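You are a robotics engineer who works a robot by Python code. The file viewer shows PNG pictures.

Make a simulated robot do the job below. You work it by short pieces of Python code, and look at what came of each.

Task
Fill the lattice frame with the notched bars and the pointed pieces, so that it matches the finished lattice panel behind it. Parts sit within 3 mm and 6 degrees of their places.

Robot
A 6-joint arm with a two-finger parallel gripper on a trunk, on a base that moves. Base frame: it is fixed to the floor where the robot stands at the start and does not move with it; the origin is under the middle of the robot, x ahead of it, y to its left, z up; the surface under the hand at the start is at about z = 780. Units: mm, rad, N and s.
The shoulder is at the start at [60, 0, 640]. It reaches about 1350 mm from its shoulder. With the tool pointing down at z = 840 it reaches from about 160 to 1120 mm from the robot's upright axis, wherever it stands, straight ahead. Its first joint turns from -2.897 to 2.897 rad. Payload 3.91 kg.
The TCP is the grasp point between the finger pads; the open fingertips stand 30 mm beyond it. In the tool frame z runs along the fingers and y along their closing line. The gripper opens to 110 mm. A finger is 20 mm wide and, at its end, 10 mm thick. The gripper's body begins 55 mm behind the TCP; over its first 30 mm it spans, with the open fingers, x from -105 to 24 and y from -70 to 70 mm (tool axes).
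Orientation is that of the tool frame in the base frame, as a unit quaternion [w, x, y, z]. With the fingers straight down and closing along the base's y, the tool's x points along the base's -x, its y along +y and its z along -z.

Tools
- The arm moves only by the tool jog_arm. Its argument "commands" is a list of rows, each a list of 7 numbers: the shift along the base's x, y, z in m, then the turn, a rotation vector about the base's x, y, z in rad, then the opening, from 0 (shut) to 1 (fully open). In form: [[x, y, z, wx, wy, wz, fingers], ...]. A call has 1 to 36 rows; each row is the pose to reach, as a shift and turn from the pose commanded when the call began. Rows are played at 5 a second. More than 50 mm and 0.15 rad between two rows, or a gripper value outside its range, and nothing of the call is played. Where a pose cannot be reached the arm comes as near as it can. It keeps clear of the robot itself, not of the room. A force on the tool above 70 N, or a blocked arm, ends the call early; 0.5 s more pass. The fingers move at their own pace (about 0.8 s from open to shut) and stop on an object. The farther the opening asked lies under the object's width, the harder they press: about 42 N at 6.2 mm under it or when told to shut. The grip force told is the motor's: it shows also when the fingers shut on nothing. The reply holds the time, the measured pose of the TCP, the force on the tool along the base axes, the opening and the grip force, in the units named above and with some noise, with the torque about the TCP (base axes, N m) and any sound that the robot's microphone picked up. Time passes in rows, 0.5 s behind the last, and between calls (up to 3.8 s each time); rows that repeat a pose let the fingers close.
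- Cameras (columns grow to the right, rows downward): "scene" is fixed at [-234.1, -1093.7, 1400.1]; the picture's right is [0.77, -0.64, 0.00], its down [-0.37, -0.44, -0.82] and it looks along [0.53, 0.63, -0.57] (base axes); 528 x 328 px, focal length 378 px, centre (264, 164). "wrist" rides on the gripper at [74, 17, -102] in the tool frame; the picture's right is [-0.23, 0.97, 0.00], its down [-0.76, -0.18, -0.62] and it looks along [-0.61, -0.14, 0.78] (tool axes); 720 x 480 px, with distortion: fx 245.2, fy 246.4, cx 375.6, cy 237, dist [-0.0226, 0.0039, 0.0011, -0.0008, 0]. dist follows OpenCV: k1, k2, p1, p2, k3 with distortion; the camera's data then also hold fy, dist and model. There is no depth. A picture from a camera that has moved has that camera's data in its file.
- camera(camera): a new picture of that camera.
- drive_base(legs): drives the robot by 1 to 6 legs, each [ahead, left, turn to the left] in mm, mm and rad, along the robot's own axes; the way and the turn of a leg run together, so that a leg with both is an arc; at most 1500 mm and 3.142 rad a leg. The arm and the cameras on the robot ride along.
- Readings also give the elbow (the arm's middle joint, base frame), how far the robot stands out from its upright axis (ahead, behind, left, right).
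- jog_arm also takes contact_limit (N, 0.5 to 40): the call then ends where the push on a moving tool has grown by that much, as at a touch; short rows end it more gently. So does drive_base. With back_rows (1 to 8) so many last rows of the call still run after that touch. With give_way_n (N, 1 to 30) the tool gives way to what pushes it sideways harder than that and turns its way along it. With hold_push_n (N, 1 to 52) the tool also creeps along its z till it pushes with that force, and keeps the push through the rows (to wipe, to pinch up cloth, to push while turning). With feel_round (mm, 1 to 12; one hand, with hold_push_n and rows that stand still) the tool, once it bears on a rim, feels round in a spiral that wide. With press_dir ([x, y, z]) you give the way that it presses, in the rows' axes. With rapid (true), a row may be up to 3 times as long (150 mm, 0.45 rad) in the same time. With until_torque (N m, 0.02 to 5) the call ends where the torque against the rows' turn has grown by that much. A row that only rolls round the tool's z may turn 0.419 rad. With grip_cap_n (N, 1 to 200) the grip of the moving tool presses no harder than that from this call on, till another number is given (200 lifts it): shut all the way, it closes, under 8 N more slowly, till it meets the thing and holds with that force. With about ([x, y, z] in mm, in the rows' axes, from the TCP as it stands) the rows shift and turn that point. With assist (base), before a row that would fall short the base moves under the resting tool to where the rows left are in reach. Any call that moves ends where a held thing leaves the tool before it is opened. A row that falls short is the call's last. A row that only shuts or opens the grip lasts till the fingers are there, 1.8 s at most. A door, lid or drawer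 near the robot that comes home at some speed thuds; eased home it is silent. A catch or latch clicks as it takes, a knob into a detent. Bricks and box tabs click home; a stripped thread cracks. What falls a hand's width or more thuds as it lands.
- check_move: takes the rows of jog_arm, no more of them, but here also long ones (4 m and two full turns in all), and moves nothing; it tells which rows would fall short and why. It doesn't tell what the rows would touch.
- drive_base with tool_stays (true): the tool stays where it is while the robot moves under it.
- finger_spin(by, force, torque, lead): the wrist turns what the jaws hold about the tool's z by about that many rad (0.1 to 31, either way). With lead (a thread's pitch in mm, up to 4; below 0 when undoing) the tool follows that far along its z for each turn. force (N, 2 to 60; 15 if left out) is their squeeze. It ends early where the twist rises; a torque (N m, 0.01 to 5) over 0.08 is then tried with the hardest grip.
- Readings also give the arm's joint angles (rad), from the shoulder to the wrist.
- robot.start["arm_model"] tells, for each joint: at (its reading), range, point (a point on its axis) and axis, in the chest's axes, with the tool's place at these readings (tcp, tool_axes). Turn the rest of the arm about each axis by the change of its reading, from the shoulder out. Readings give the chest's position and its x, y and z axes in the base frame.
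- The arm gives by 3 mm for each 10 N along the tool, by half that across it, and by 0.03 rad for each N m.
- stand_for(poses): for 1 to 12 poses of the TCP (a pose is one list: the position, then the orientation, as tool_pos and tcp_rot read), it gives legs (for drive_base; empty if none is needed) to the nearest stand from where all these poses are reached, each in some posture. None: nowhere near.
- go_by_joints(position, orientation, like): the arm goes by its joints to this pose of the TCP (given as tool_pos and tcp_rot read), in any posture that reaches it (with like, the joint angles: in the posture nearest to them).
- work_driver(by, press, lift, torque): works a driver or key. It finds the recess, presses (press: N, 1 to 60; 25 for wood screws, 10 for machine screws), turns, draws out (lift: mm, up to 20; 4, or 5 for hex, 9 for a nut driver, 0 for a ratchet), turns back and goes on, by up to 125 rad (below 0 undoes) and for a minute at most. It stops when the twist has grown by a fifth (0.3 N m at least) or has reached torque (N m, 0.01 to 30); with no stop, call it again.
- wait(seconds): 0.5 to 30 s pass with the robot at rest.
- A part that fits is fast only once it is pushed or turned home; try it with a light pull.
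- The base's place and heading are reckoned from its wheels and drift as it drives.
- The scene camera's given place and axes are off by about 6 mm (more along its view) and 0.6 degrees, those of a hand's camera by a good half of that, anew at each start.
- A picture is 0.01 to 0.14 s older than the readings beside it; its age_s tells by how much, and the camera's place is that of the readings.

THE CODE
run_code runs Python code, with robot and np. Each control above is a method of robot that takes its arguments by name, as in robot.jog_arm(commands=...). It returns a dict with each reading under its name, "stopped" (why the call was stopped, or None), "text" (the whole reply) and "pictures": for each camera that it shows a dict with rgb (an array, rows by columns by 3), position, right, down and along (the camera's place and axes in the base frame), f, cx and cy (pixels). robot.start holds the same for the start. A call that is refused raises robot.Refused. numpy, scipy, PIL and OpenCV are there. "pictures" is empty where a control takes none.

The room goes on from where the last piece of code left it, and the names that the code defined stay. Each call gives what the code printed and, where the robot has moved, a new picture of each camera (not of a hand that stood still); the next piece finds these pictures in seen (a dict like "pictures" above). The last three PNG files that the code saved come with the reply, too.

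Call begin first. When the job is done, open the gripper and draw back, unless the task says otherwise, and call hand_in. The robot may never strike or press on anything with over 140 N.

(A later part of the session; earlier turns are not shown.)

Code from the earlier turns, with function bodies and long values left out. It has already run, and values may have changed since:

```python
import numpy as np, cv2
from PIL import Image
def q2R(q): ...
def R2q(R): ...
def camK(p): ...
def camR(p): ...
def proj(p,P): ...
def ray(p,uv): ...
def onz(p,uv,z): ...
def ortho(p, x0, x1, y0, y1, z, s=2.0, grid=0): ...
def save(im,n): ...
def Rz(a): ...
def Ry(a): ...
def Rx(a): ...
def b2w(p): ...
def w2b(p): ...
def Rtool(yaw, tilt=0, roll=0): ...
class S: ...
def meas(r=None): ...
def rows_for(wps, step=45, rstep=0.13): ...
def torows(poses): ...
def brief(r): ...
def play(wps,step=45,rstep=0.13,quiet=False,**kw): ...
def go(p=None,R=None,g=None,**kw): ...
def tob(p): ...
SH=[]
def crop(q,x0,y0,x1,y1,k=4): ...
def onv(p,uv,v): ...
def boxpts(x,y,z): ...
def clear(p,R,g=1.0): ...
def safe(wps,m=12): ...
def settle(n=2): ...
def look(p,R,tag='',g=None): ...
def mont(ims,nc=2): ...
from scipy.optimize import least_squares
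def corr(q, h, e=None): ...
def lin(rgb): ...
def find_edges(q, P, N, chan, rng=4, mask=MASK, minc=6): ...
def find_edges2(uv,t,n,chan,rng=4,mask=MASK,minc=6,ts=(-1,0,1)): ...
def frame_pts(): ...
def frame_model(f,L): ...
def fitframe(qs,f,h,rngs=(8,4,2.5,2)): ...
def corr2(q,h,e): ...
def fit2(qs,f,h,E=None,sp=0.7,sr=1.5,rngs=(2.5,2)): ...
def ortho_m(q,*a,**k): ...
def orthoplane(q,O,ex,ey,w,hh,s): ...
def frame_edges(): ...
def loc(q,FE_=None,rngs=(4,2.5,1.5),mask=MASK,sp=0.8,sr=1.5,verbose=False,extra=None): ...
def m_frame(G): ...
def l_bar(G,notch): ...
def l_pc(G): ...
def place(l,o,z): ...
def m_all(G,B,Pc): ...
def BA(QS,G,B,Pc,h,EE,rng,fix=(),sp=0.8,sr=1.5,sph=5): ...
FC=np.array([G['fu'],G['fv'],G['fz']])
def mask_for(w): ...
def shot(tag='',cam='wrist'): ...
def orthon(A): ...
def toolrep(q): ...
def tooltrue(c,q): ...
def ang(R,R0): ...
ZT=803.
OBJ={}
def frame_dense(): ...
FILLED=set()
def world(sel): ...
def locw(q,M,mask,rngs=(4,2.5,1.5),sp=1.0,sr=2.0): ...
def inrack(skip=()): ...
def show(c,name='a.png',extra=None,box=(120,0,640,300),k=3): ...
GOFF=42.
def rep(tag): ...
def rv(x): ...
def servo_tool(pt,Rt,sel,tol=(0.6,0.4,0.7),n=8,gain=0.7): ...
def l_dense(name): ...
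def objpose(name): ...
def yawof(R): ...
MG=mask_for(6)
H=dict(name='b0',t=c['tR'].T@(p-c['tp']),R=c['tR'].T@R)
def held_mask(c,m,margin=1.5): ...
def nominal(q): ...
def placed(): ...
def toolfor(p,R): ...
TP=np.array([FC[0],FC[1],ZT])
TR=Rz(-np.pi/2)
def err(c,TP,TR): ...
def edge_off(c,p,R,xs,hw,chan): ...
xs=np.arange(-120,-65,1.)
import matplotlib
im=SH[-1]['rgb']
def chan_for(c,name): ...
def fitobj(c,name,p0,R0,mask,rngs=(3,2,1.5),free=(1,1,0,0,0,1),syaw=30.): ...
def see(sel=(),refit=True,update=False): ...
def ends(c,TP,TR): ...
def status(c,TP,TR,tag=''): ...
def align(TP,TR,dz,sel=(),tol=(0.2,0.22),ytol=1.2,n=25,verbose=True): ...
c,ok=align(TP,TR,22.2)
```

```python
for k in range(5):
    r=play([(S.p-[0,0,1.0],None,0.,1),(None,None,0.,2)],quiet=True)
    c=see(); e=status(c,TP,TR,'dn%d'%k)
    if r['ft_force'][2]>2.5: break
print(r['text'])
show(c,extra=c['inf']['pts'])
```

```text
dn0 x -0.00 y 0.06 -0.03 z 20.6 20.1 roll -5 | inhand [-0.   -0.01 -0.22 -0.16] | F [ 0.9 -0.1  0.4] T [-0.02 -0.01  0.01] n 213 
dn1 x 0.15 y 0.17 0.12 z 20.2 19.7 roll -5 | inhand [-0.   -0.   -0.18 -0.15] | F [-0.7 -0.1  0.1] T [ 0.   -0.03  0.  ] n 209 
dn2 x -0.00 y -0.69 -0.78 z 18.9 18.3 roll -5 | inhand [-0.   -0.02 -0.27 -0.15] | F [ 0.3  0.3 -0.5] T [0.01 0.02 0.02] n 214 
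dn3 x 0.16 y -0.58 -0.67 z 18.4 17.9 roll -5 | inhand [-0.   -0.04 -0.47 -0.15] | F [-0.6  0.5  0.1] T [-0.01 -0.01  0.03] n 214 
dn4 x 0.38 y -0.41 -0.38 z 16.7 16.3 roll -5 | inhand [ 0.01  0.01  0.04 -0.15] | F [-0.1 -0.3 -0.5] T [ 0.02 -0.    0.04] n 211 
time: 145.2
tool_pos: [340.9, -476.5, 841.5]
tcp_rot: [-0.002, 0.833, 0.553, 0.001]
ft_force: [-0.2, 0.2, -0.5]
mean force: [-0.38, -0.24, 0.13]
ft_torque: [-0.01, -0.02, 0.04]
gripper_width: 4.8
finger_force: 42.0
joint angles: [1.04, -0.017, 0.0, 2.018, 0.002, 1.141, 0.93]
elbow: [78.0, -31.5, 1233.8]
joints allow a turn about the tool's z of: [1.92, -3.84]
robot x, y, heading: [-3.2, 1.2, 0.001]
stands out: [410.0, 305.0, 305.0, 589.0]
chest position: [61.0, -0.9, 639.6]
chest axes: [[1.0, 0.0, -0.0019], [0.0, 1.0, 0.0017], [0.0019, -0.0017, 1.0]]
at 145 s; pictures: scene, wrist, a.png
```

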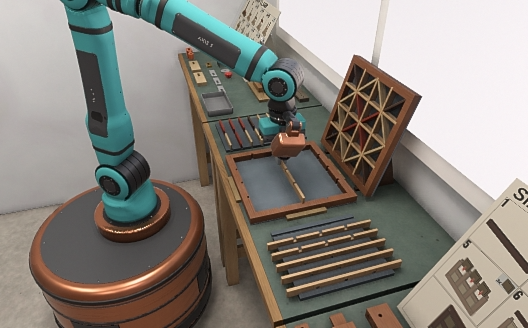

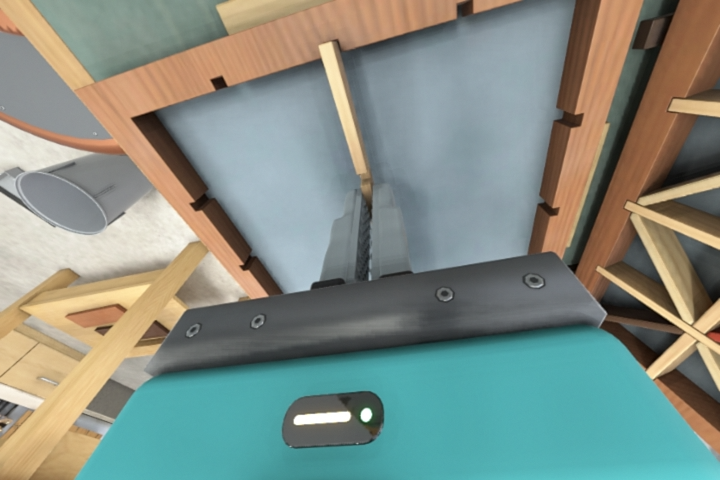

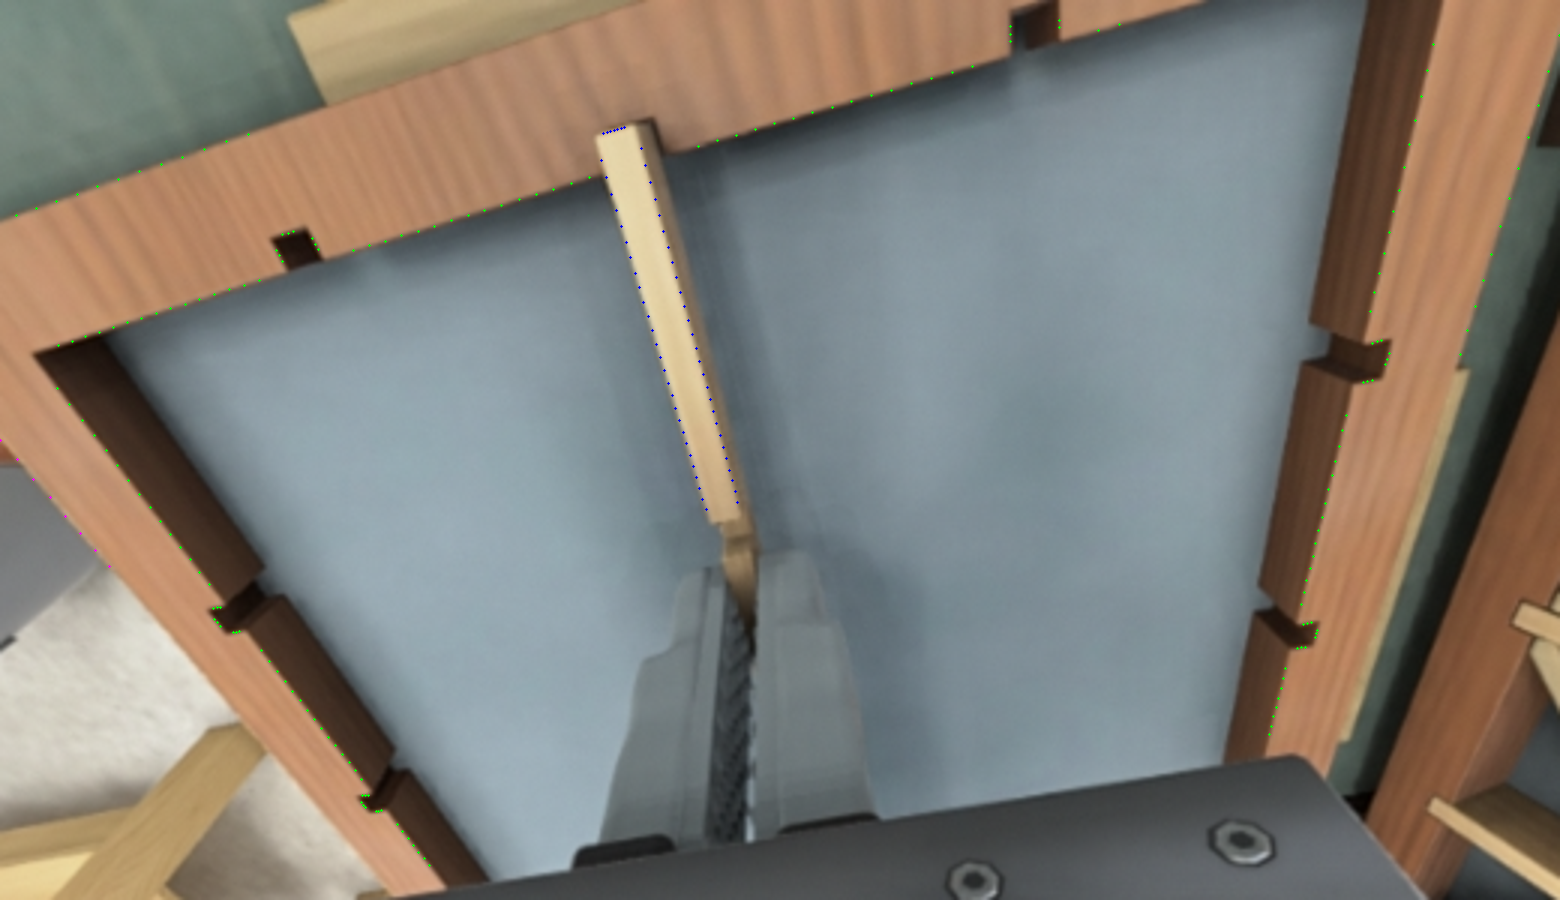

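```python
def fz(r):
    return r['mean force'][2] if 'mean force' in r else r['ft_force'][2]
def descend(TP,TR,zend,stepz,sel=(),nmax=20,flim=2.5,gain=0.5):
    c=see(sel); e=ends(c,TP,TR)
    for k in range(nmax):
        m=e.mean(0)
        if m[2]<zend+0.4: break
        d=TR@np.array([-gain*m[0],-gain*m[1],-min(stepz,m[2]-zend+0.3)])
        r=play([(S.p+d,None,S.g,max(1,int(round(stepz)))),(None,None,S.g,3)],quiet=True)
        c=see(sel); e=status(c,TP,TR,' dn%d'%k)
        if fz(r)>flim: print(' force',fz(r)); return c,False
    return c,True
c,ok=descend(TP,TR,12,1.0)
if ok: c,ok=descend(TP,TR,0,2.0)
show(c,extra=c['inf']['pts'])
```

```text
dn0 x -0.05 y 0.03 -0.08 z 16.1 15.5 roll -4 | inhand [-0.   -0.01 -0.12 -0.15] | F [-0.   0.9 -0.6] T [ 0.01  0.05 -0.02] n 213 
 dn1 x 0.14 y 0.13 0.03 z 15.7 15.2 roll -4 | inhand [-0.    0.01  0.01 -0.15] | F [-0.8  0.  -0.7] T [-0.04  0.02  0.  ] n 211 
 dn2 x 0.26 y 0.22 0.14 z 14.3 13.8 roll -4 | inhand [ 0.01 -0.03 -0.37 -0.15] | F [-0.2  0.7  0.9] T [ 0.01 -0.01  0.03] n 209 
 dn3 x 0.41 y 0.32 0.23 z 12.9 12.4 roll -5 | inhand [-0.   -0.03 -0.38 -0.15] | F [ 0.8  0.3 -0.2] T [-0.   -0.02  0.01] n 208 
 dn4 x -0.28 y 0.02 -0.08 z 12.2 11.6 roll -5 | inhand [-0.01 -0.02 -0.5  -0.15] | F [-0.7  0.6 -0.5] T [-0.01  0.01 -0.01] n 209 
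 dn0 x -0.07 y 0.13 0.01 z 10.7 10.2 roll -5 | inhand [ 0.01 -0.02 -0.33 -0.15] | F [ 0.5  0.1 -0.3] T [ 0.02 -0.01  0.02] n 207 
 dn1 x -0.37 y 0.33 0.43 z 9.1 8.7 roll -6 | inhand [-0.01 -0.02 -0.38 -0.14] | F [ 0.8 -1.3 -0.1] T [-0.05 -0.07 -0.02] n 206 
 dn2 x -0.32 y 0.30 0.37 z 6.5 5.9 roll -5 | inhand [ 0.01 -0.04 -0.46 -0.14] | F [ 1.  -0.8  0.3] T [-0.01  0.02  0.02] n 202 
 dn3 x -0.21 y -0.36 -0.44 z 4.6 4.0 roll -5 | inhand [ 0.03 -0.02 -0.16 -0.15] | F [-0.1 -0.3  0.6] T [-0.02 -0.04 -0.03] n 202 
 dn4 x -0.09 y -0.25 -0.32 z 2.2 1.6 roll -5 | inhand [ 0.01 -0.01 -0.23 -0.14] | F [ 0.3 -0.9  0.1] T [-0.03  0.02 -0.04] n 199 
 dn5 x 0.24 y -0.03 -0.10 z 0.1 -0.4 roll -5 | inhand [-0.06 -0.01 -0.33 -0.14] | F [ 0.7 -0.5 -0.3] T [-0.03 -0.02  0.  ] n 194
at 156 s; pictures: scene, wrist, a.png
```

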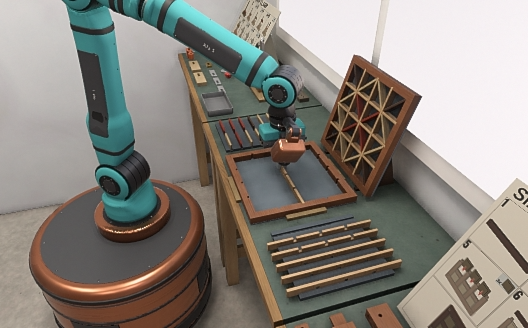

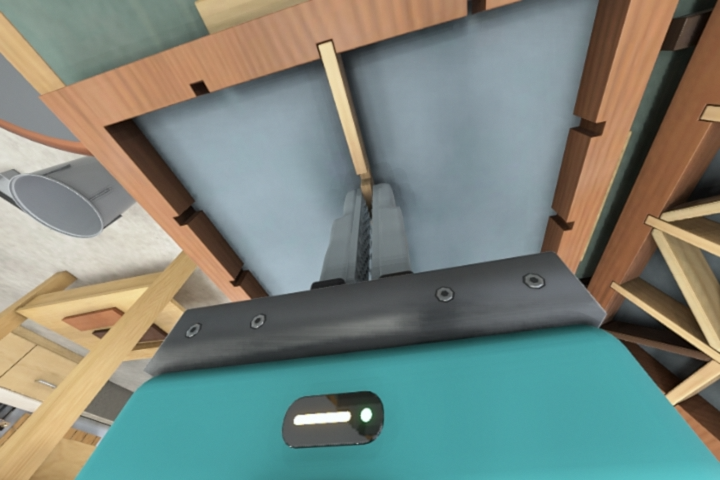

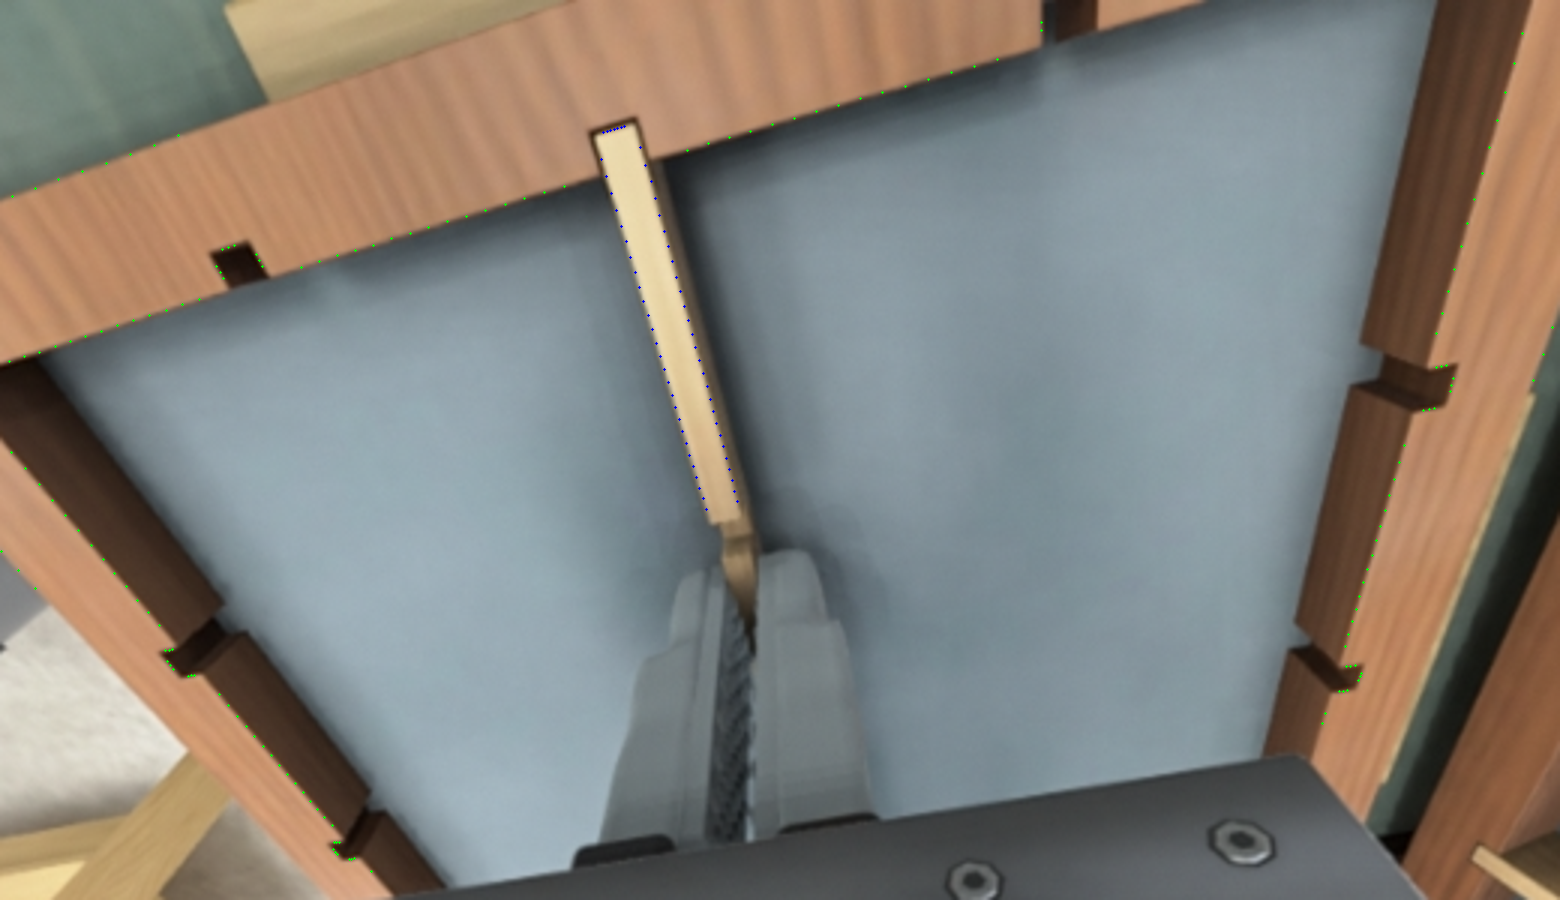

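```python
def seat(TP,TR,sel=(),lim=3.):
    for k in range(4):
        r=play([(S.p-[0,0,0.7],None,S.g,1),(None,None,S.g,3)],quiet=True)
        c=see(sel); status(c,TP,TR,' seat')
        if fz(r)>lim*0.6: break
    print(' seat force',fz(r))
def release(up=30,op=16):
    play([(None,None,op/110,1)],quiet=True); settle(1)
    r=play([(S.p+[0,0,12],None,S.g,4),(S.p+[0,0,up],None,S.g,1),(None,None,S.g,2)])
seat(TP,TR); release(45)
def done(name,TP,TR,key=None):
    OBJ[name]['placed']=True; OBJ[name]['o']=np.array([TP[0],TP[1],yawof(TR)])
    if key: FILLED.add(key)
def check(names,sel=(),free=(1,1,0,0,0,1),upd=False):
    q=shot('chk'); m=mask_for(S.last['gripper_width']); c=locw(q,world(sel),m); pts=[]
    for nme in names:
        p,R,inf=fitobj(c,nme,*objpose(nme),m,free=free); pts.append(inf['pts'])
        print(' ',nme,inf['x'],inf['n'],inf['nend'],inf['med'])
        if upd: OBJ[nme]['o']=np.array([p[0],p[1],yawof(R)])
    c['opts']=np.vstack(pts); return c
done('b0',TP,TR,(1,0))
go([FC[0]+45,FC[1]+10,930]); settle()
c=check(['b0'],free=(1,1,1,0,1,1)); show(c,extra=c['opts'])
```

```text
seat x 0.42 y 0.02 -0.10 z -0.1 -0.4 roll -5 | inhand [-0.1  -0.   -0.22 -0.15] | F [ 0.8 -0.1  1. ] T [0.01 0.04 0.01] n 193 
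 seat x 0.46 y 0.08 -0.03 z -0.1 -0.4 roll -5 | inhand [-0.1  -0.02 -0.48 -0.15] | F [-0.1 -0.3  3.2] T [-0.02 -0.1   0.02] n 193 
 seat force 2.91
t161 p [ 501.7 -306.7  869.2] err [-0.1  0.7  1.2] rot [0.25 0.32 0.28] F [-0.5  0.5  0.4] T [ 0.02 -0.02  0.02] w 15.4 gf 0.1  
t162 p [ 545.8 -341.8  930.8] err [-0.1 -1.9  0.8] rot [0.25 0.32 0.28] F [ 0.8  0.4 -0.2] T [-0.    0.05 -0.03] w 15.4 gf 0.0  
  b0 [-0.    0.03 -0.   -0.25 -1.62 -0.07] 119 0 0.01
at 162 s; pictures: scene, wrist, a.png
```

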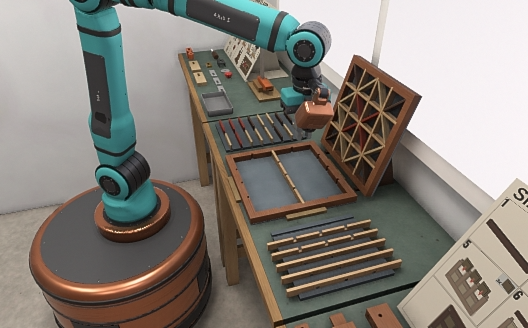

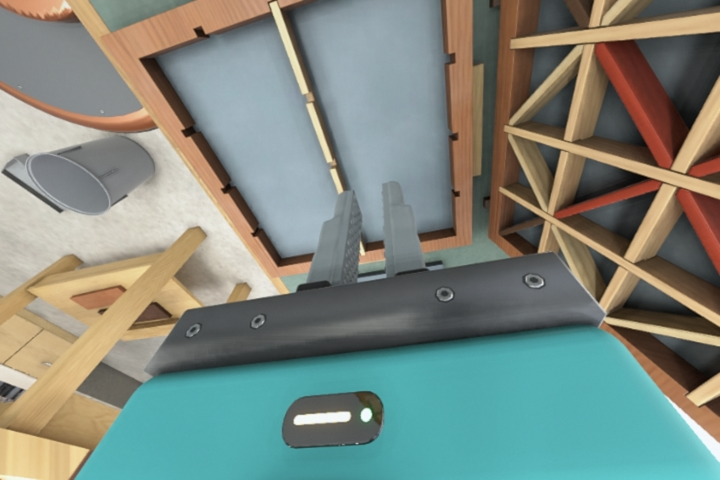

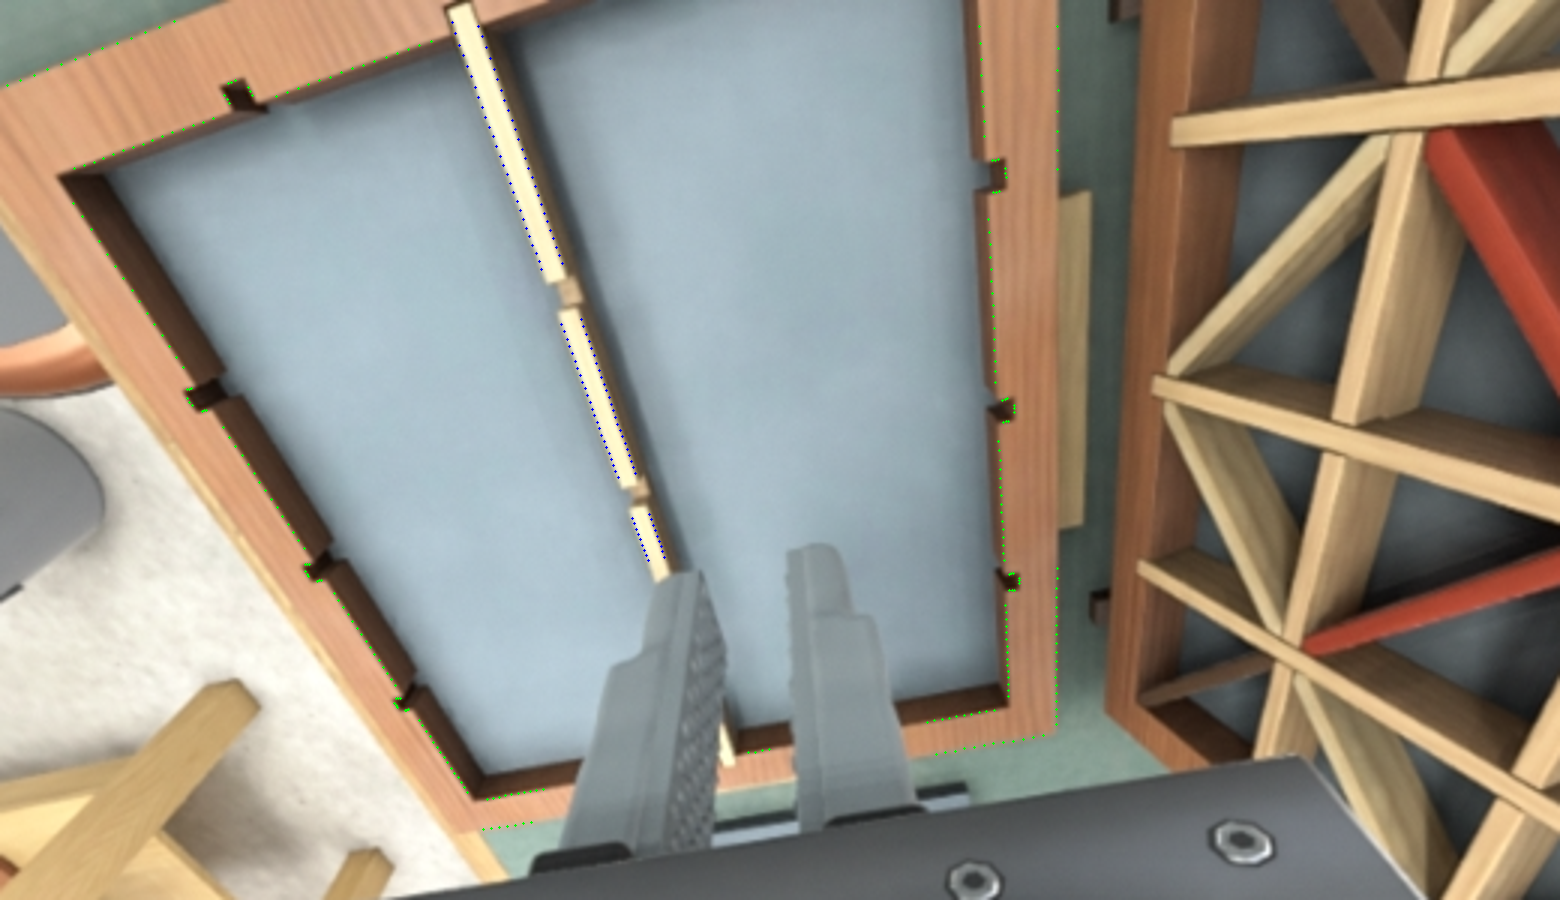

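```python
_ld=l_dense
def l_dense(name):
    l=_ld(name)
    if name in('b0','b1','b2'):
        l=np.vstack([l,[(c+sg*3.55,d,-sg,0) for c in(-60,0,60) for sg in(1,-1) for d in(-1,0,1)]])
    return l
def pick(name,Rt,off=0.,zg=824.,op=18,zt=870):
    global H
    p0,R0=objpose(name); pg=np.array([p0[0],p0[1],zg])+Rt[:,0]*off; g=op/110
    w=[]
    if S.p[2]<zt-1: w.append(([S.p[0],S.p[1],zt],None,g))
    w+=[([pg[0],pg[1],zt],Rt,g),([pg[0],pg[1],840],Rt,g,2),(None,None,g,1)]
    safe(w); play(w,quiet=True)
    c=servo_tool([pg[0],pg[1],840],Rt,inrack(),tol=(0.8,0.6,1.5))
    r=play([(S.p-[0,0,c['tp'][2]-zg],None,g,5)],contact_limit=4,quiet=True)
    assert not r['stopped']
    c=servo_tool(pg,Rt,inrack(),tol=(0.8,0.45,0.9))
    play([(None,None,0.,1)],quiet=True); r=settle(2); brief(r)
    assert 3.5<r['gripper_width']<6.5
    q=shot('grip'); c=locw(q,world(inrack([name])),MG)
    p,R,inf=fitobj(c,name,p0,R0,MG)
    H=dict(name=name,t=c['tR'].T@(p-c['tp']),R=c['tR'].T@R)
    print(' grip',inf['x'],inf['n'],inf['nend'],inf['med'],'t',H['t'].round(2),'yaw %.1f'%(H['R'][0,1]*1000))
    r=play([(S.p+[0,0,12],None,0.,4)],contact_limit=8,quiet=True); assert not r['stopped']
    r=play([([S.p[0],S.p[1],zt-5],None,0.,2),(None,None,0.,1)],quiet=True)
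    c=see(inrack([name]),update=True); print(' lifted',c['inf']['x'],c['inf']['med'],'w',r['gripper_width'])
    return c
def carry(TP,TR,via=(),dz=26,zt=865):
    p1,R1=toolfor(TP+[0,0,dz],TR)
    w=list(via)+[([p1[0],p1[1],zt],R1,0.),(p1,R1,0.,3),(None,None,0.,1)]
    print(' clearance',safe(w)); play(w,step=35,rstep=0.1,quiet=True)
    c=see(update=True); status(c,TP,TR,' hover'); print(' inhand t',H['t'].round(2),'yaw %.1f'%(H['R'][0,1]*1000))
    return c
go([470,-400,900],Rtool(-45),quiet=True)
c=pick('b1',Rtool(0),GOFF)
TP=FC+[60,0,0]; TP[2]=ZT; TR=Rz(-np.pi/2)
c=carry(TP,TR,[([459,-420,865],None,0.),([470,-400,865],Rtool(-90),0.)])
c,ok=align(TP,TR,21.8,tol=(0.25,0.3)); print(ok)
```

```text
servo 1 ep [ 0.26  0.34 -0.08] er [-1.8 -1.2  5.9] n 190 med 0.10
 servo 0 ep [-0.62  0.04  0.54] er [-2.5 -2.   5.8] n 167 med 0.11
t169 p [ 458.8 -570.   824.3] err [-1.1  0.1  0.9] rot [0.34 0.07 0.26] F [ 0.4 -1.4  0.5] T [-0.01 -0.04  0.01] w 5.0 gf 42.0  
 grip [ 0.37 -0.09  5.06 -0.13] 64 10 0.09 t [-41.9   -0.21  20.19] yaw 2.2
 lifted [-0.   -0.1  -1.15 -0.16] 0.09 w 5.0
 clearance [ 46.8 819.2]
 hover x 0.33 y -0.72 -0.34 z 25.7 25.5 roll -5 | inhand [ 0.08 -0.    0.33 -0.17] | F [-0.8 -0.9  0.7] T [ 0.01  0.03 -0.02] n 231 
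 inhand t [-41.98  -0.31  20.19] yaw 1.4
 al0 x 0.33 y -0.72 -0.35 z 25.7 25.5 roll -5 | inhand [ 0.    0.02  0.18 -0.17] | F [-0.8 -0.9  0.7] T [ 0.01  0.03 -0.02] n 231 
 al1 x -0.26 y 0.04 0.41 z 23.6 23.7 roll 0 | inhand [-0.    0.01  0.03 -0.17] | F [-0.5 -0.1 -0.3] T [0.01 0.02 0.01] n 229 
 al2 x 0.15 y -0.55 0.33 z 22.7 22.6 roll -2 | inhand [ 0.   -0.03 -0.38 -0.17] | F [ 0.1 -0.9 -0.2] T [-0.01  0.01  0.  ] n 226 
 al3 x 0.44 y -0.21 0.18 z 22.7 22.2 roll -5 | inhand [-0.   -0.01 -0.27 -0.17] | F [ 0.3 -0.8 -1. ] T [-0.01 -0.    0.01] n 227 
 al4 x -0.21 y 0.48 -0.90 z 21.1 20.5 roll -2 | inhand [-0.02  0.01  0.04 -0.16] | F [-0.6  0.3  0.1] T [-0.01  0.04 -0.01] n 224 
 al5 x 0.02 y 0.05 0.67 z 21.4 20.5 roll -5 | inhand [-0.01 -0.01 -0.23 -0.17] | F [ 0.1  0.3 -1.2] T [ 0.01  0.02 -0.05] n 224 
 al6 x -0.94 y -0.28 0.23 z 22.6 22.1 roll 1 | inhand [ 0.01 -0.02 -0.35 -0.17] | F [ 0.2 -1.   0.1] T [0.02 0.03 0.01] n 228 
 al7 x 0.30 y -0.03 -0.09 z 21.9 21.0 roll -1 | inhand [ 0.    0.01 -0.06 -0.17] | F [-0.3 -0.5  0.4] T [-0.   -0.02 -0.01] n 224 
 al8 x 0.34 y 0.03 -0.12 z 21.9 21.0 roll -2 | inhand [-0.    0.01  0.02 -0.17] | F [0.3 0.8 0.1] T [-0.02  0.05  0.  ] n 223 
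 al9 x 0.48 y 0.17 -0.01 z 22.4 21.4 roll -2 | inhand [ 0.   -0.01 -0.22 -0.17] | F [ 0.1 -0.5  0.6] T [-0.02  0.05 -0.01] n 227 
 al10 x -0.42 y -0.30 -0.45 z 22.1 21.2 roll -1 | inhand [-0.    0.01 -0.03 -0.17] | F [-0.8 -0.2 -0.9] T [ 0.04 -0.02  0.01] n 224 
 al11 x -0.19 y -0.10 -0.22 z 22.6 21.6 roll -1 | inhand [ 0.   -0.   -0.14 -0.17] | F [ 1.1  0.6 -0.1] T [-0.02  0.04  0.03] n 227 
True
at 186 s; pictures: scene, wrist
```

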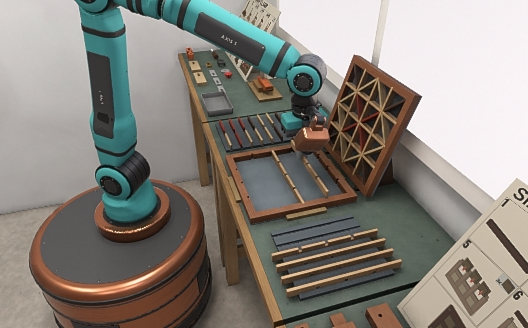

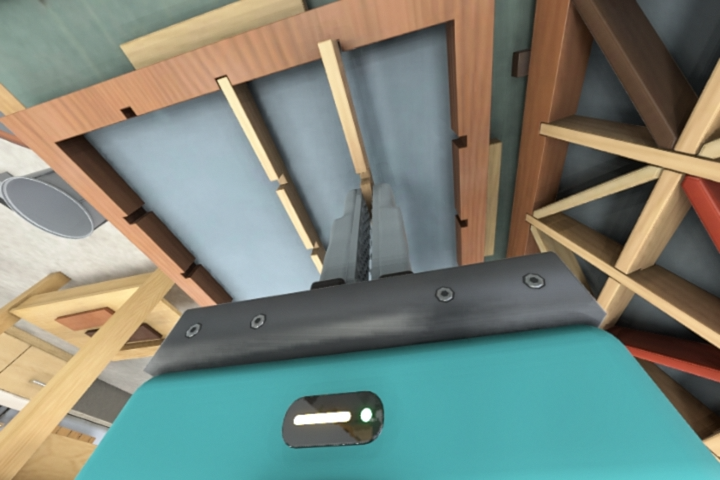

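```python
def center(TP,TR,sel=(),tol=(0.15,0.2),n=10):
    for i in range(n):
        c=see(sel); e=ends(c,TP,TR); m=e.mean(0)
        if abs(m[0])<tol[0] and abs(m[1])<tol[1]: break
        go(S.p-TR@np.array([0.5*m[0],0.5*m[1],0]),quiet=True)
    status(c,TP,TR,' centre%d'%i); return c
c,ok=descend(TP,TR,16,1.3)
if ok: c,ok=descend(TP,TR,1.0,3.0)
if ok: c=center(TP,TR)
print(ok); show(c,extra=c['inf']['pts'])
```

```text
dn0 x -0.01 y 0.02 -0.11 z 21.1 20.2 roll -1 | inhand [-0.01 -0.01 -0.14 -0.17] | F [-0.4  0.5  0.6] T [ 0.03  0.01 -0.01] n 223 
 dn1 x 0.13 y 0.16 0.02 z 19.6 18.8 roll -1 | inhand [-0.02 -0.04 -0.45 -0.17] | F [-0.1 -0.4  1. ] T [ 0.02 -0.    0.01] n 222 
 dn2 x -0.33 y 0.57 0.44 z 18.8 17.9 roll -1 | inhand [-0.01 -0.03 -0.43 -0.16] | F [-0.6  0.5  0.4] T [-0.02 -0.01  0.  ] n 223 
 dn3 x -0.44 y -0.31 -0.31 z 17.5 16.4 roll -2 | inhand [-0.02 -0.04 -0.33 -0.16] | F [-0.  -0.4  0.3] T [-0.04  0.05 -0.02] n 220 
 dn4 x 0.50 y -0.29 -0.39 z 15.7 14.8 roll -2 | inhand [ 0.02 -0.02  0.1  -0.15] | F [-0.7  1.   0. ] T [ 0.02  0.02 -0.01] n 216 
 dn0 x 0.09 y 0.23 0.13 z 13.2 12.3 roll -2 | inhand [ 0.01 -0.04 -0.32 -0.16] | F [ 0.3  0.1 -0.5] T [-0.02  0.    0.04] n 217 
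 dn1 x -0.22 y -0.08 -0.26 z 9.8 8.9 roll -1 | inhand [-0.   -0.03 -0.26 -0.15] | F [-0.2  0.2  0.6] T [0.   0.02 0.03] n 213 
 dn2 x 0.11 y 0.22 0.03 z 7.0 6.1 roll -1 | inhand [ 0.01 -0.06 -0.65 -0.15] | F [-0.5 -0.7 -0.9] T [0.04 0.01 0.  ] n 210 
 dn3 x 0.13 y -0.48 -0.38 z 4.0 3.3 roll -1 | inhand [-0.02 -0.03 -0.25 -0.15] | F [-0.1  0.5  1.3] T [-0.02  0.01  0.04] n 206 
 dn4 x -0.34 y 0.34 0.45 z 2.2 1.2 roll -3 | inhand [ 0.05 -0.01 -0.1  -0.15] | F [-0.7 -1.7  0.8] T [-0.04  0.03 -0.03] n 204 
 dn5 x -0.10 y 0.36 0.49 z 0.5 -0.1 roll -2 | inhand [ 0.03  0.01  0.08 -0.15] | F [-0.7 -0.7 -0.1] T [-0.05 -0.    0.02] n 203 
 centre9 x 0.35 y 0.33 0.53 z 0.7 -0.1 roll -3 | inhand [-0.09  0.01 -0.09 -0.16] | F [-0.1  0.7  0.3] T [ 0.01 -0.09  0.05] n 204 
True
at 202 s; pictures: scene, wrist, a.png
```

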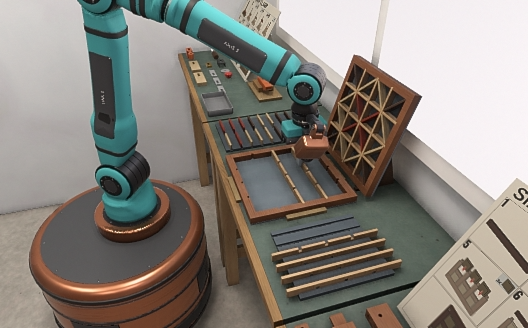

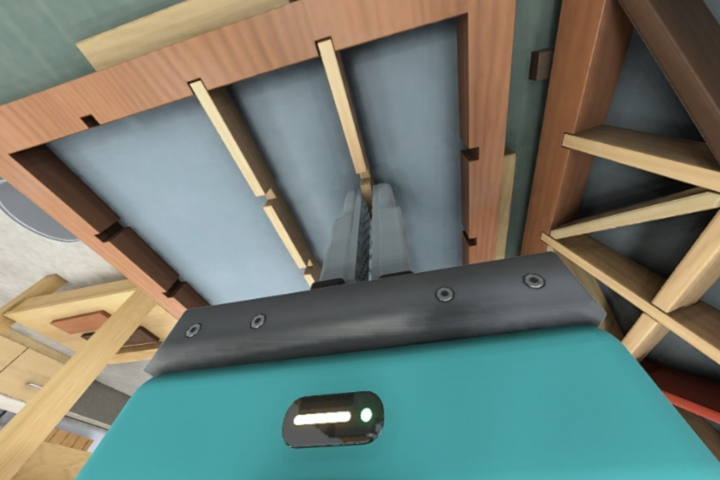

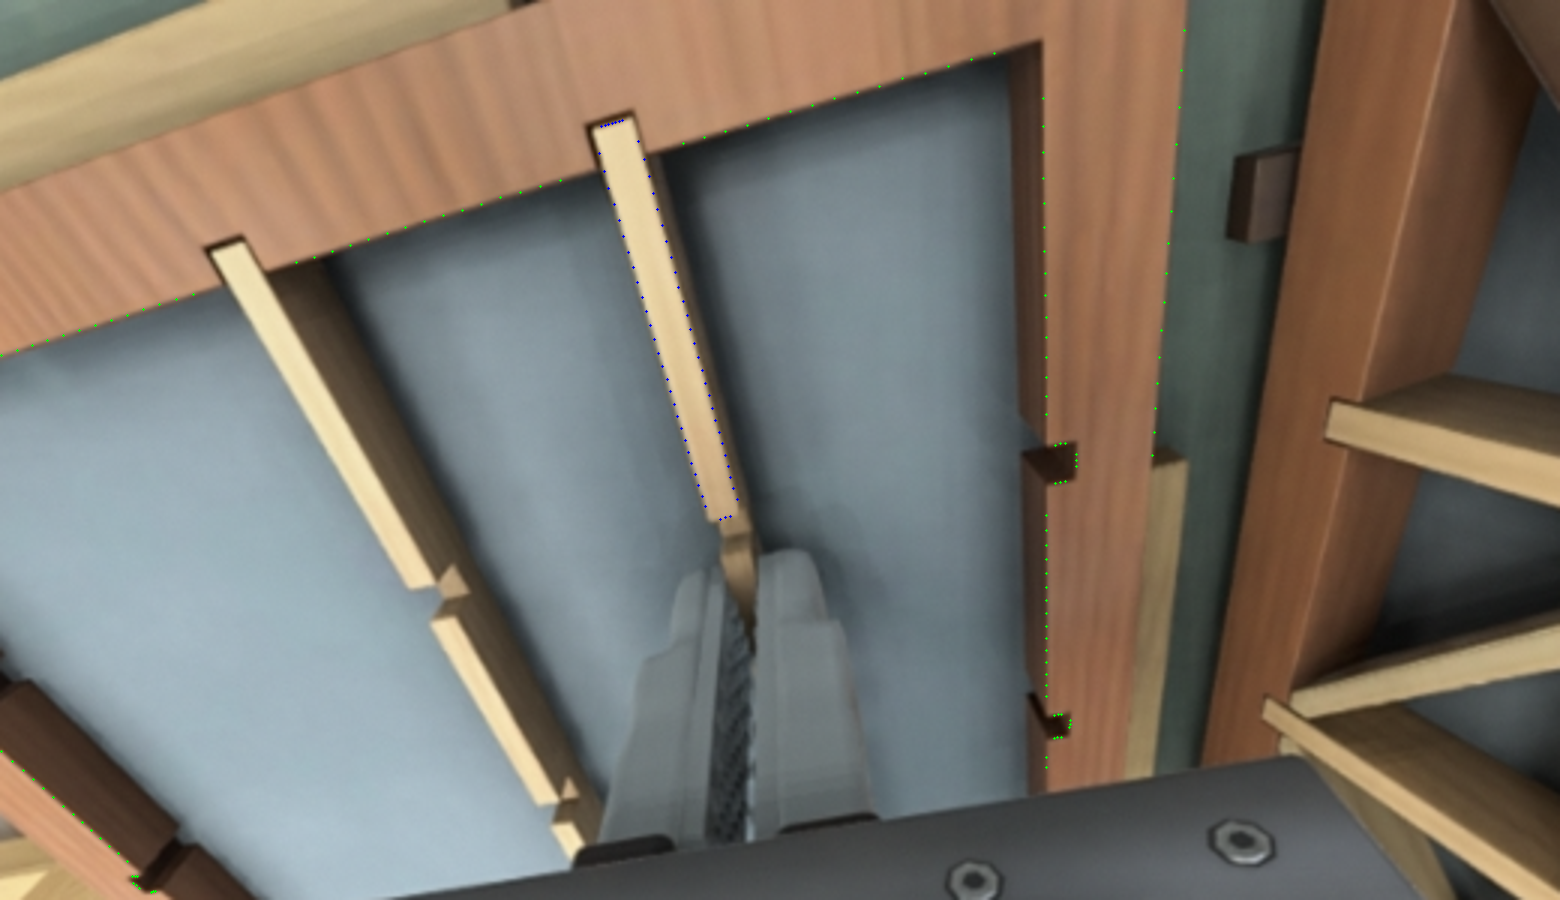

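```python
def center(TP,TR,sel=(),tol=(0.15,0.2),n=10,dz=1.2,verbose=False,aim=(0,0)):
    for i in range(n):
        c=see(sel); e=ends(c,TP,TR); m=e.mean(0)-[aim[0],aim[1],dz]
        if verbose: status(c,TP,TR,' c%d %s'%(i,(TR.T@(S.p-c['tp'])).round(1)))
        if abs(m[0])<tol[0] and abs(m[1])<tol[1]: break
        go(S.p-TR@np.array([0.5*m[0],0.5*m[1],0.3*m[2]]),quiet=True)
    status(c,TP,TR,' centre%d'%i); return c
c=center(TP,TR,n=14,verbose=True,aim=(0.1,0))
```

```text
c0 [-0.6  0.1  0.3] x 0.50 y 0.32 0.52 z 0.4 -0.1 roll -2 | inhand [-0.09  0.03  0.02 -0.15] | F [-0.1  0.7  0.3] T [ 0.01 -0.09  0.05] n 203 
 c1 [-0.6  0.7  0.7] x 0.41 y -0.45 -0.05 z 0.1 -0.1 roll -1 | inhand [-0.1   0.   -0.14 -0.15] | F [-0.4  0.5  0.7] T [-0.01 -0.08  0.04] n 203 
 c2 [-0.1  0.9  0.7] x -0.35 y -0.41 -0.32 z 0.7 -0.0 roll -1 | inhand [ 0.1  -0.01 -0.23 -0.15] | F [ 0.8  1.5 -0.9] T [ 0.02 -0.    0.08] n 203 
 c3 [0.1 1.  0.9] x -0.36 y -0.40 -0.33 z 0.8 -0.0 roll -1 | inhand [ 0.1  -0.02 -0.23 -0.15] | F [-0.1 -0.   0.4] T [0.03 0.01 0.01] n 203 
 c4 [0.2 1.1 0.7] x -0.23 y -0.31 -0.34 z 1.3 0.4 roll -2 | inhand [ 0.05 -0.01 -0.18 -0.15] | F [ 0.2 -0.1  0.2] T [ 0.02  0.03 -0.01] n 204 
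 c5 [0.3 1.2 0.2] x -0.11 y -0.23 -0.26 z 1.9 1.0 roll -1 | inhand [ 0.02 -0.02 -0.31 -0.15] | F [0.  1.  0.1] T [-0.03 -0.    0.  ] n 205 
 c6 [0.4 1.3 0.1] x -0.10 y -0.19 -0.19 z 1.9 1.1 roll -1 | inhand [ 0.02 -0.02 -0.41 -0.15] | F [ 0.6 -0.2  0.1] T [-0.02  0.    0.01] n 205 
 c7 [-0.   0.8  0.7] x 0.33 y 0.28 0.49 z 1.2 0.2 roll -2 | inhand [-0.09  0.02 -0.11 -0.15] | F [-0.8 -1.2 -0.3] T [-0.04  0.03  0.07] n 204 
 c8 [-0.2  0.6  0.9] x 0.36 y 0.30 0.47 z 1.2 0.1 roll -3 | inhand [-0.09  0.   -0.14 -0.15] | F [-0.4 -1.5  0.7] T [-0.09  0.05  0.01] n 204 
 c9 [-0.3  0.4  1.1] x 0.36 y 0.30 0.45 z 1.2 0.1 roll -3 | inhand [-0.08  0.   -0.13 -0.15] | F [-0.9 -1.4 -0.6] T [-0.03 -0.02 -0.02] n 203 
 c10 [0.4 0.6 0.5] x -0.37 y 0.05 0.06 z 1.9 1.1 roll -1 | inhand [ 0.07 -0.01 -0.58 -0.15] | F [0.9 0.6 0.8] T [-0.01 -0.09 -0.02] n 204 
 c11 [0.6 0.6 0.4] x -0.35 y 0.02 -0.04 z 1.8 1.1 roll -1 | inhand [ 0.06 -0.03 -0.82 -0.15] | F [ 0.9 -0.1  0.7] T [-0.01  0.03 -0.04] n 204 
 c12 [0.7 0.5 0.7] x -0.30 y 0.11 0.17 z 1.5 0.6 roll -2 | inhand [ 0.06 -0.02 -0.66 -0.15] | F [ 0.   0.7 -0.2] T [-0.01  0.02 -0.02] n 203 
 c13 [0.9 0.4 0.8] x -0.25 y 0.10 0.15 z 1.5 0.6 roll -2 | inhand [ 0.06 -0.01 -0.58 -0.16] | F [ 0.4 -0.2 -0.2] T [0.02 0.01 0.02] n 203 
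 centre13 x -0.25 y 0.10 0.15 z 1.5 0.6 roll -2 | inhand [ 0.06 -0.01 -0.58 -0.16] | F [-0.9 -0.2 -0.4] T [ 0.   -0.06  0.02] n 203
at 207 s; pictures: scene, wrist
```

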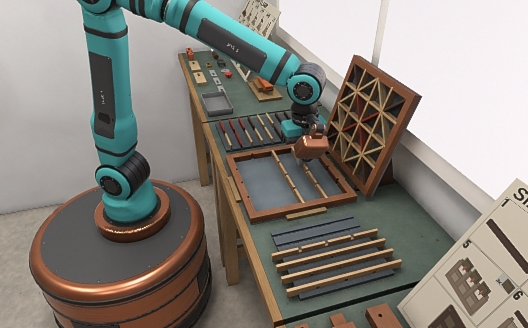

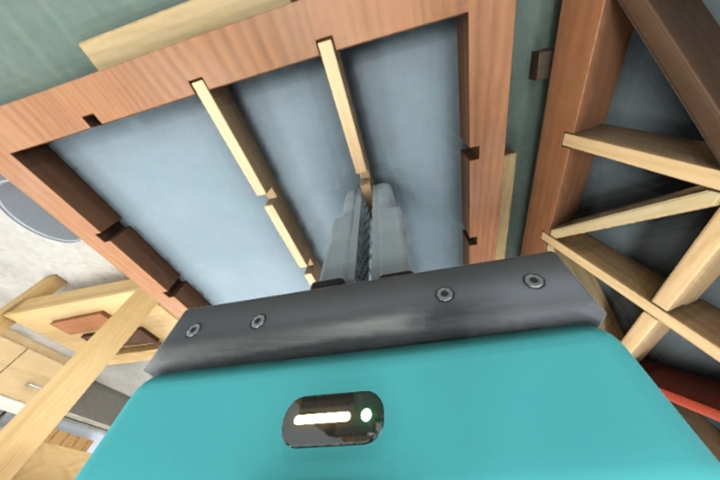

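```python
def center(TP,TR,sel=(),tol=(0.13,0.2),n=40,dz=1.0,verbose=False,aim=(0,0)):
    for i in range(n):
        c=see(sel); e=ends(c,TP,TR); m=e.mean(0)-[aim[0]-c['inf']['x'][0],aim[1],dz]
        if verbose: status(c,TP,TR,' c%d %s'%(i,(TR.T@(S.p-c['tp'])).round(1)))
        if abs(m[0])<tol[0] and abs(m[1])<tol[1] and m[2]<1: break
        go(S.p-TR@np.array([0.4*m[0],0.4*m[1],0.3*m[2]]),quiet=True)
    status(c,TP,TR,' centre%d'%i); return c
c=center(TP,TR,aim=(0.05,0))
release(35); done('b1',TP,TR,(1,1))
go([FC[0]+45,FC[1]+40,880]); settle()
c=check(['b0','b1'],free=(1,1,0,0,0,1)); show(c,extra=c['opts'])
```

```text
centre10 x -0.07 y -0.20 -0.03 z 1.4 0.5 roll -2 | inhand [ 0.   -0.02 -0.45 -0.15] | F [ 0.1  0.4 -0.5] T [ 0.01 -0.02 -0.03] n 203 
t213 p [ 561.2 -307.5  858.1] err [-0.6  1.3 -1.7] rot [0.27 0.06 0.29] F [0.2 1.1 0.6] T [-0.02 -0.04 -0.01] w 15.7 gf 0.2  
t214 p [ 544.3 -308.6  879.2] err [-1.6  1.4 -0.8] rot [0.27 0.06 0.29] F [-0.   1.1  0.1] T [-0.   -0.02 -0.02] w 15.7 gf 0.2  
  b0 [ 0.4   0.02 -1.67 -0.1 ] 99 13 0.02
  b1 [-0.06 -0.08 -0.49 -0.06] 87 13 0.1
at 215 s; pictures: scene, wrist, a.png
```

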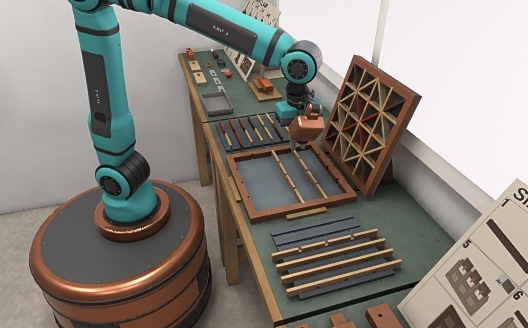

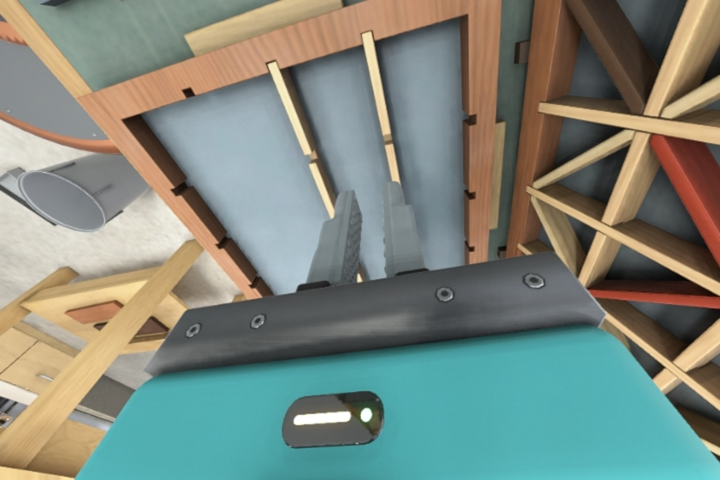

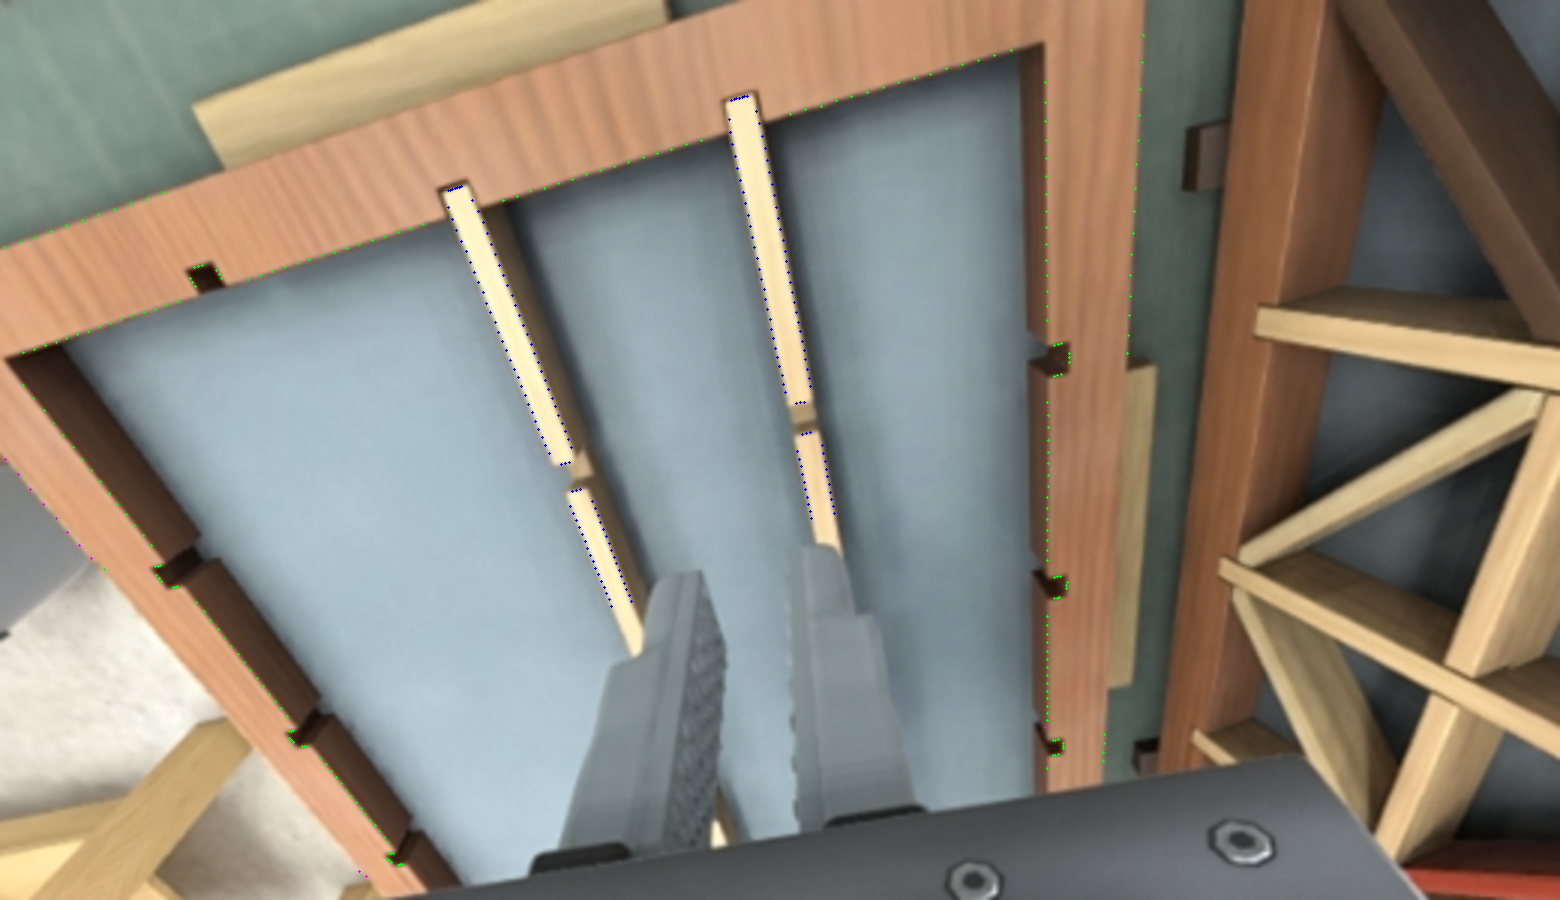

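```python
def regrip(name,Rt,off,zg=824.,op=16):
    global H
    p0,R0=objpose(name); pg=np.array([p0[0],p0[1],zg])+Rt[:,0]*off; g=op/110
    w=[([pg[0],pg[1],max(S.p[2],845)],Rt,g),([pg[0],pg[1],840],Rt,g,2),(None,None,g,1)]
    safe(w); play(w,quiet=True)
    c=servo_tool([pg[0],pg[1],840],Rt,[],tol=(0.8,0.6,1.5))
    r=play([(S.p-[0,0,c['tp'][2]-zg],None,g,5)],contact_limit=4,quiet=True); assert not r['stopped']
    c=servo_tool(pg,Rt,[],tol=(0.8,0.45,0.9))
    play([(None,None,0.,1)],quiet=True); r=settle(2); brief(r)
    q=shot('grip'); c=locw(q,world([]),MG)
    p,R,inf=fitobj(c,name,p0,R0,MG)
    H=dict(name=name,t=c['tR'].T@(p-c['tp']),R=c['tR'].T@R)
    print(' grip',inf['x'],inf['n'],inf['nend'],inf['med'],'t',H['t'].round(2),'yaw %.1f'%(H['R'][0,1]*1000))
regrip('b0',Rtool(-90),GOFF)
TP=FC+[0,0,0]; TP[2]=ZT
go(S.p+[0,0,1.],quiet=True)
c=center(TP,TR); release(45)
go([470,-400,900],Rtool(-45),quiet=True)
c=pick('b2',Rtool(0),GOFF)
TP=FC+[-60,0,0]; TP[2]=ZT; TR=Rz(-np.pi/2)
c=carry(TP,TR,[([459,-420,865],None,0.),([470,-400,865],Rtool(-90),0.)])
c,ok=align(TP,TR,21.8,tol=(0.25,0.3),verbose=False); status(c,TP,TR,str(ok))
```

```text
servo 3 ep [0.07 0.02 0.76] er [ 2.3 -4.9  0.3] n 206 med 0.10
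 servo 1 ep [ 0.44 -0.02 -0.59] er [ 2.2 -5.3  0.4] n 193 med 0.09
t220 p [ 500.2 -308.5  824.8] err [-0.9 -0.2 -0.1] rot [-0.13  0.22 -0.14] F [0.1 0.4 0.1] T [-0.04  0.02 -0.05] w 4.9 gf 41.4  
 grip [ 0.47  0.14 -0.1  -0.15] 64 10 0.07 t [-42.25  -0.33  21.2 ] yaw 1.7
 centre39 x 0.52 y -0.17 0.04 z 1.0 0.7 roll 0 | inhand [ 0.   -0.01 -0.56 -0.14] | F [-0.3  0.3  0.4] T [0.   0.   0.04] n 194 
t238 p [ 500.9 -306.7  871.1] err [-0.9  0.7  0.2] rot [-0.06  0.32 -0.14] F [-0.1  0.3  0. ] T [-0.02  0.01  0.01] w 15.7 gf 0.1  
 servo 1 ep [-0.06 -0.32 -0.03] er [ 5.2 -3.5  3.9] n 162 med 0.10
 servo 2 ep [ 0.1  -0.43  0.59] er [ 5.4 -3.4  4. ] n 157 med 0.10
t246 p [ 458.6 -598.9  824.3] err [-0.5  1.9  0.6] rot [-0.09  0.45 -0.1 ] F [ 0.4 -0.1  0. ] T [0.03 0.   0.01] w 4.8 gf 41.4  
 grip [ 0.22 -0.26 -0.06 -0.11] 64 10 0.09 t [-42.25  -0.23  20.62] yaw 3.7
 lifted [ 0.   -0.18 -2.08 -0.13] 0.09 w 4.8
 clearance [ 97.  819.7]
 hover x -0.09 y -0.62 0.60 z 26.7 27.1 roll -3 | inhand [ 0.04  0.06  0.4  -0.15] | F [0.3 0.6 0.5] T [0.01 0.02 0.01] n 200 
 inhand t [-42.29  -0.36  20.62] yaw 2.0
True x -0.00 y -0.29 0.22 z 21.6 21.2 roll -3 | inhand [-0.01 -0.01 -0.2  -0.14] | F [-0.  -0.7  0.5] T [-0.01 -0.    0.  ] n 192
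at 259 s; pictures: scene, wrist
```

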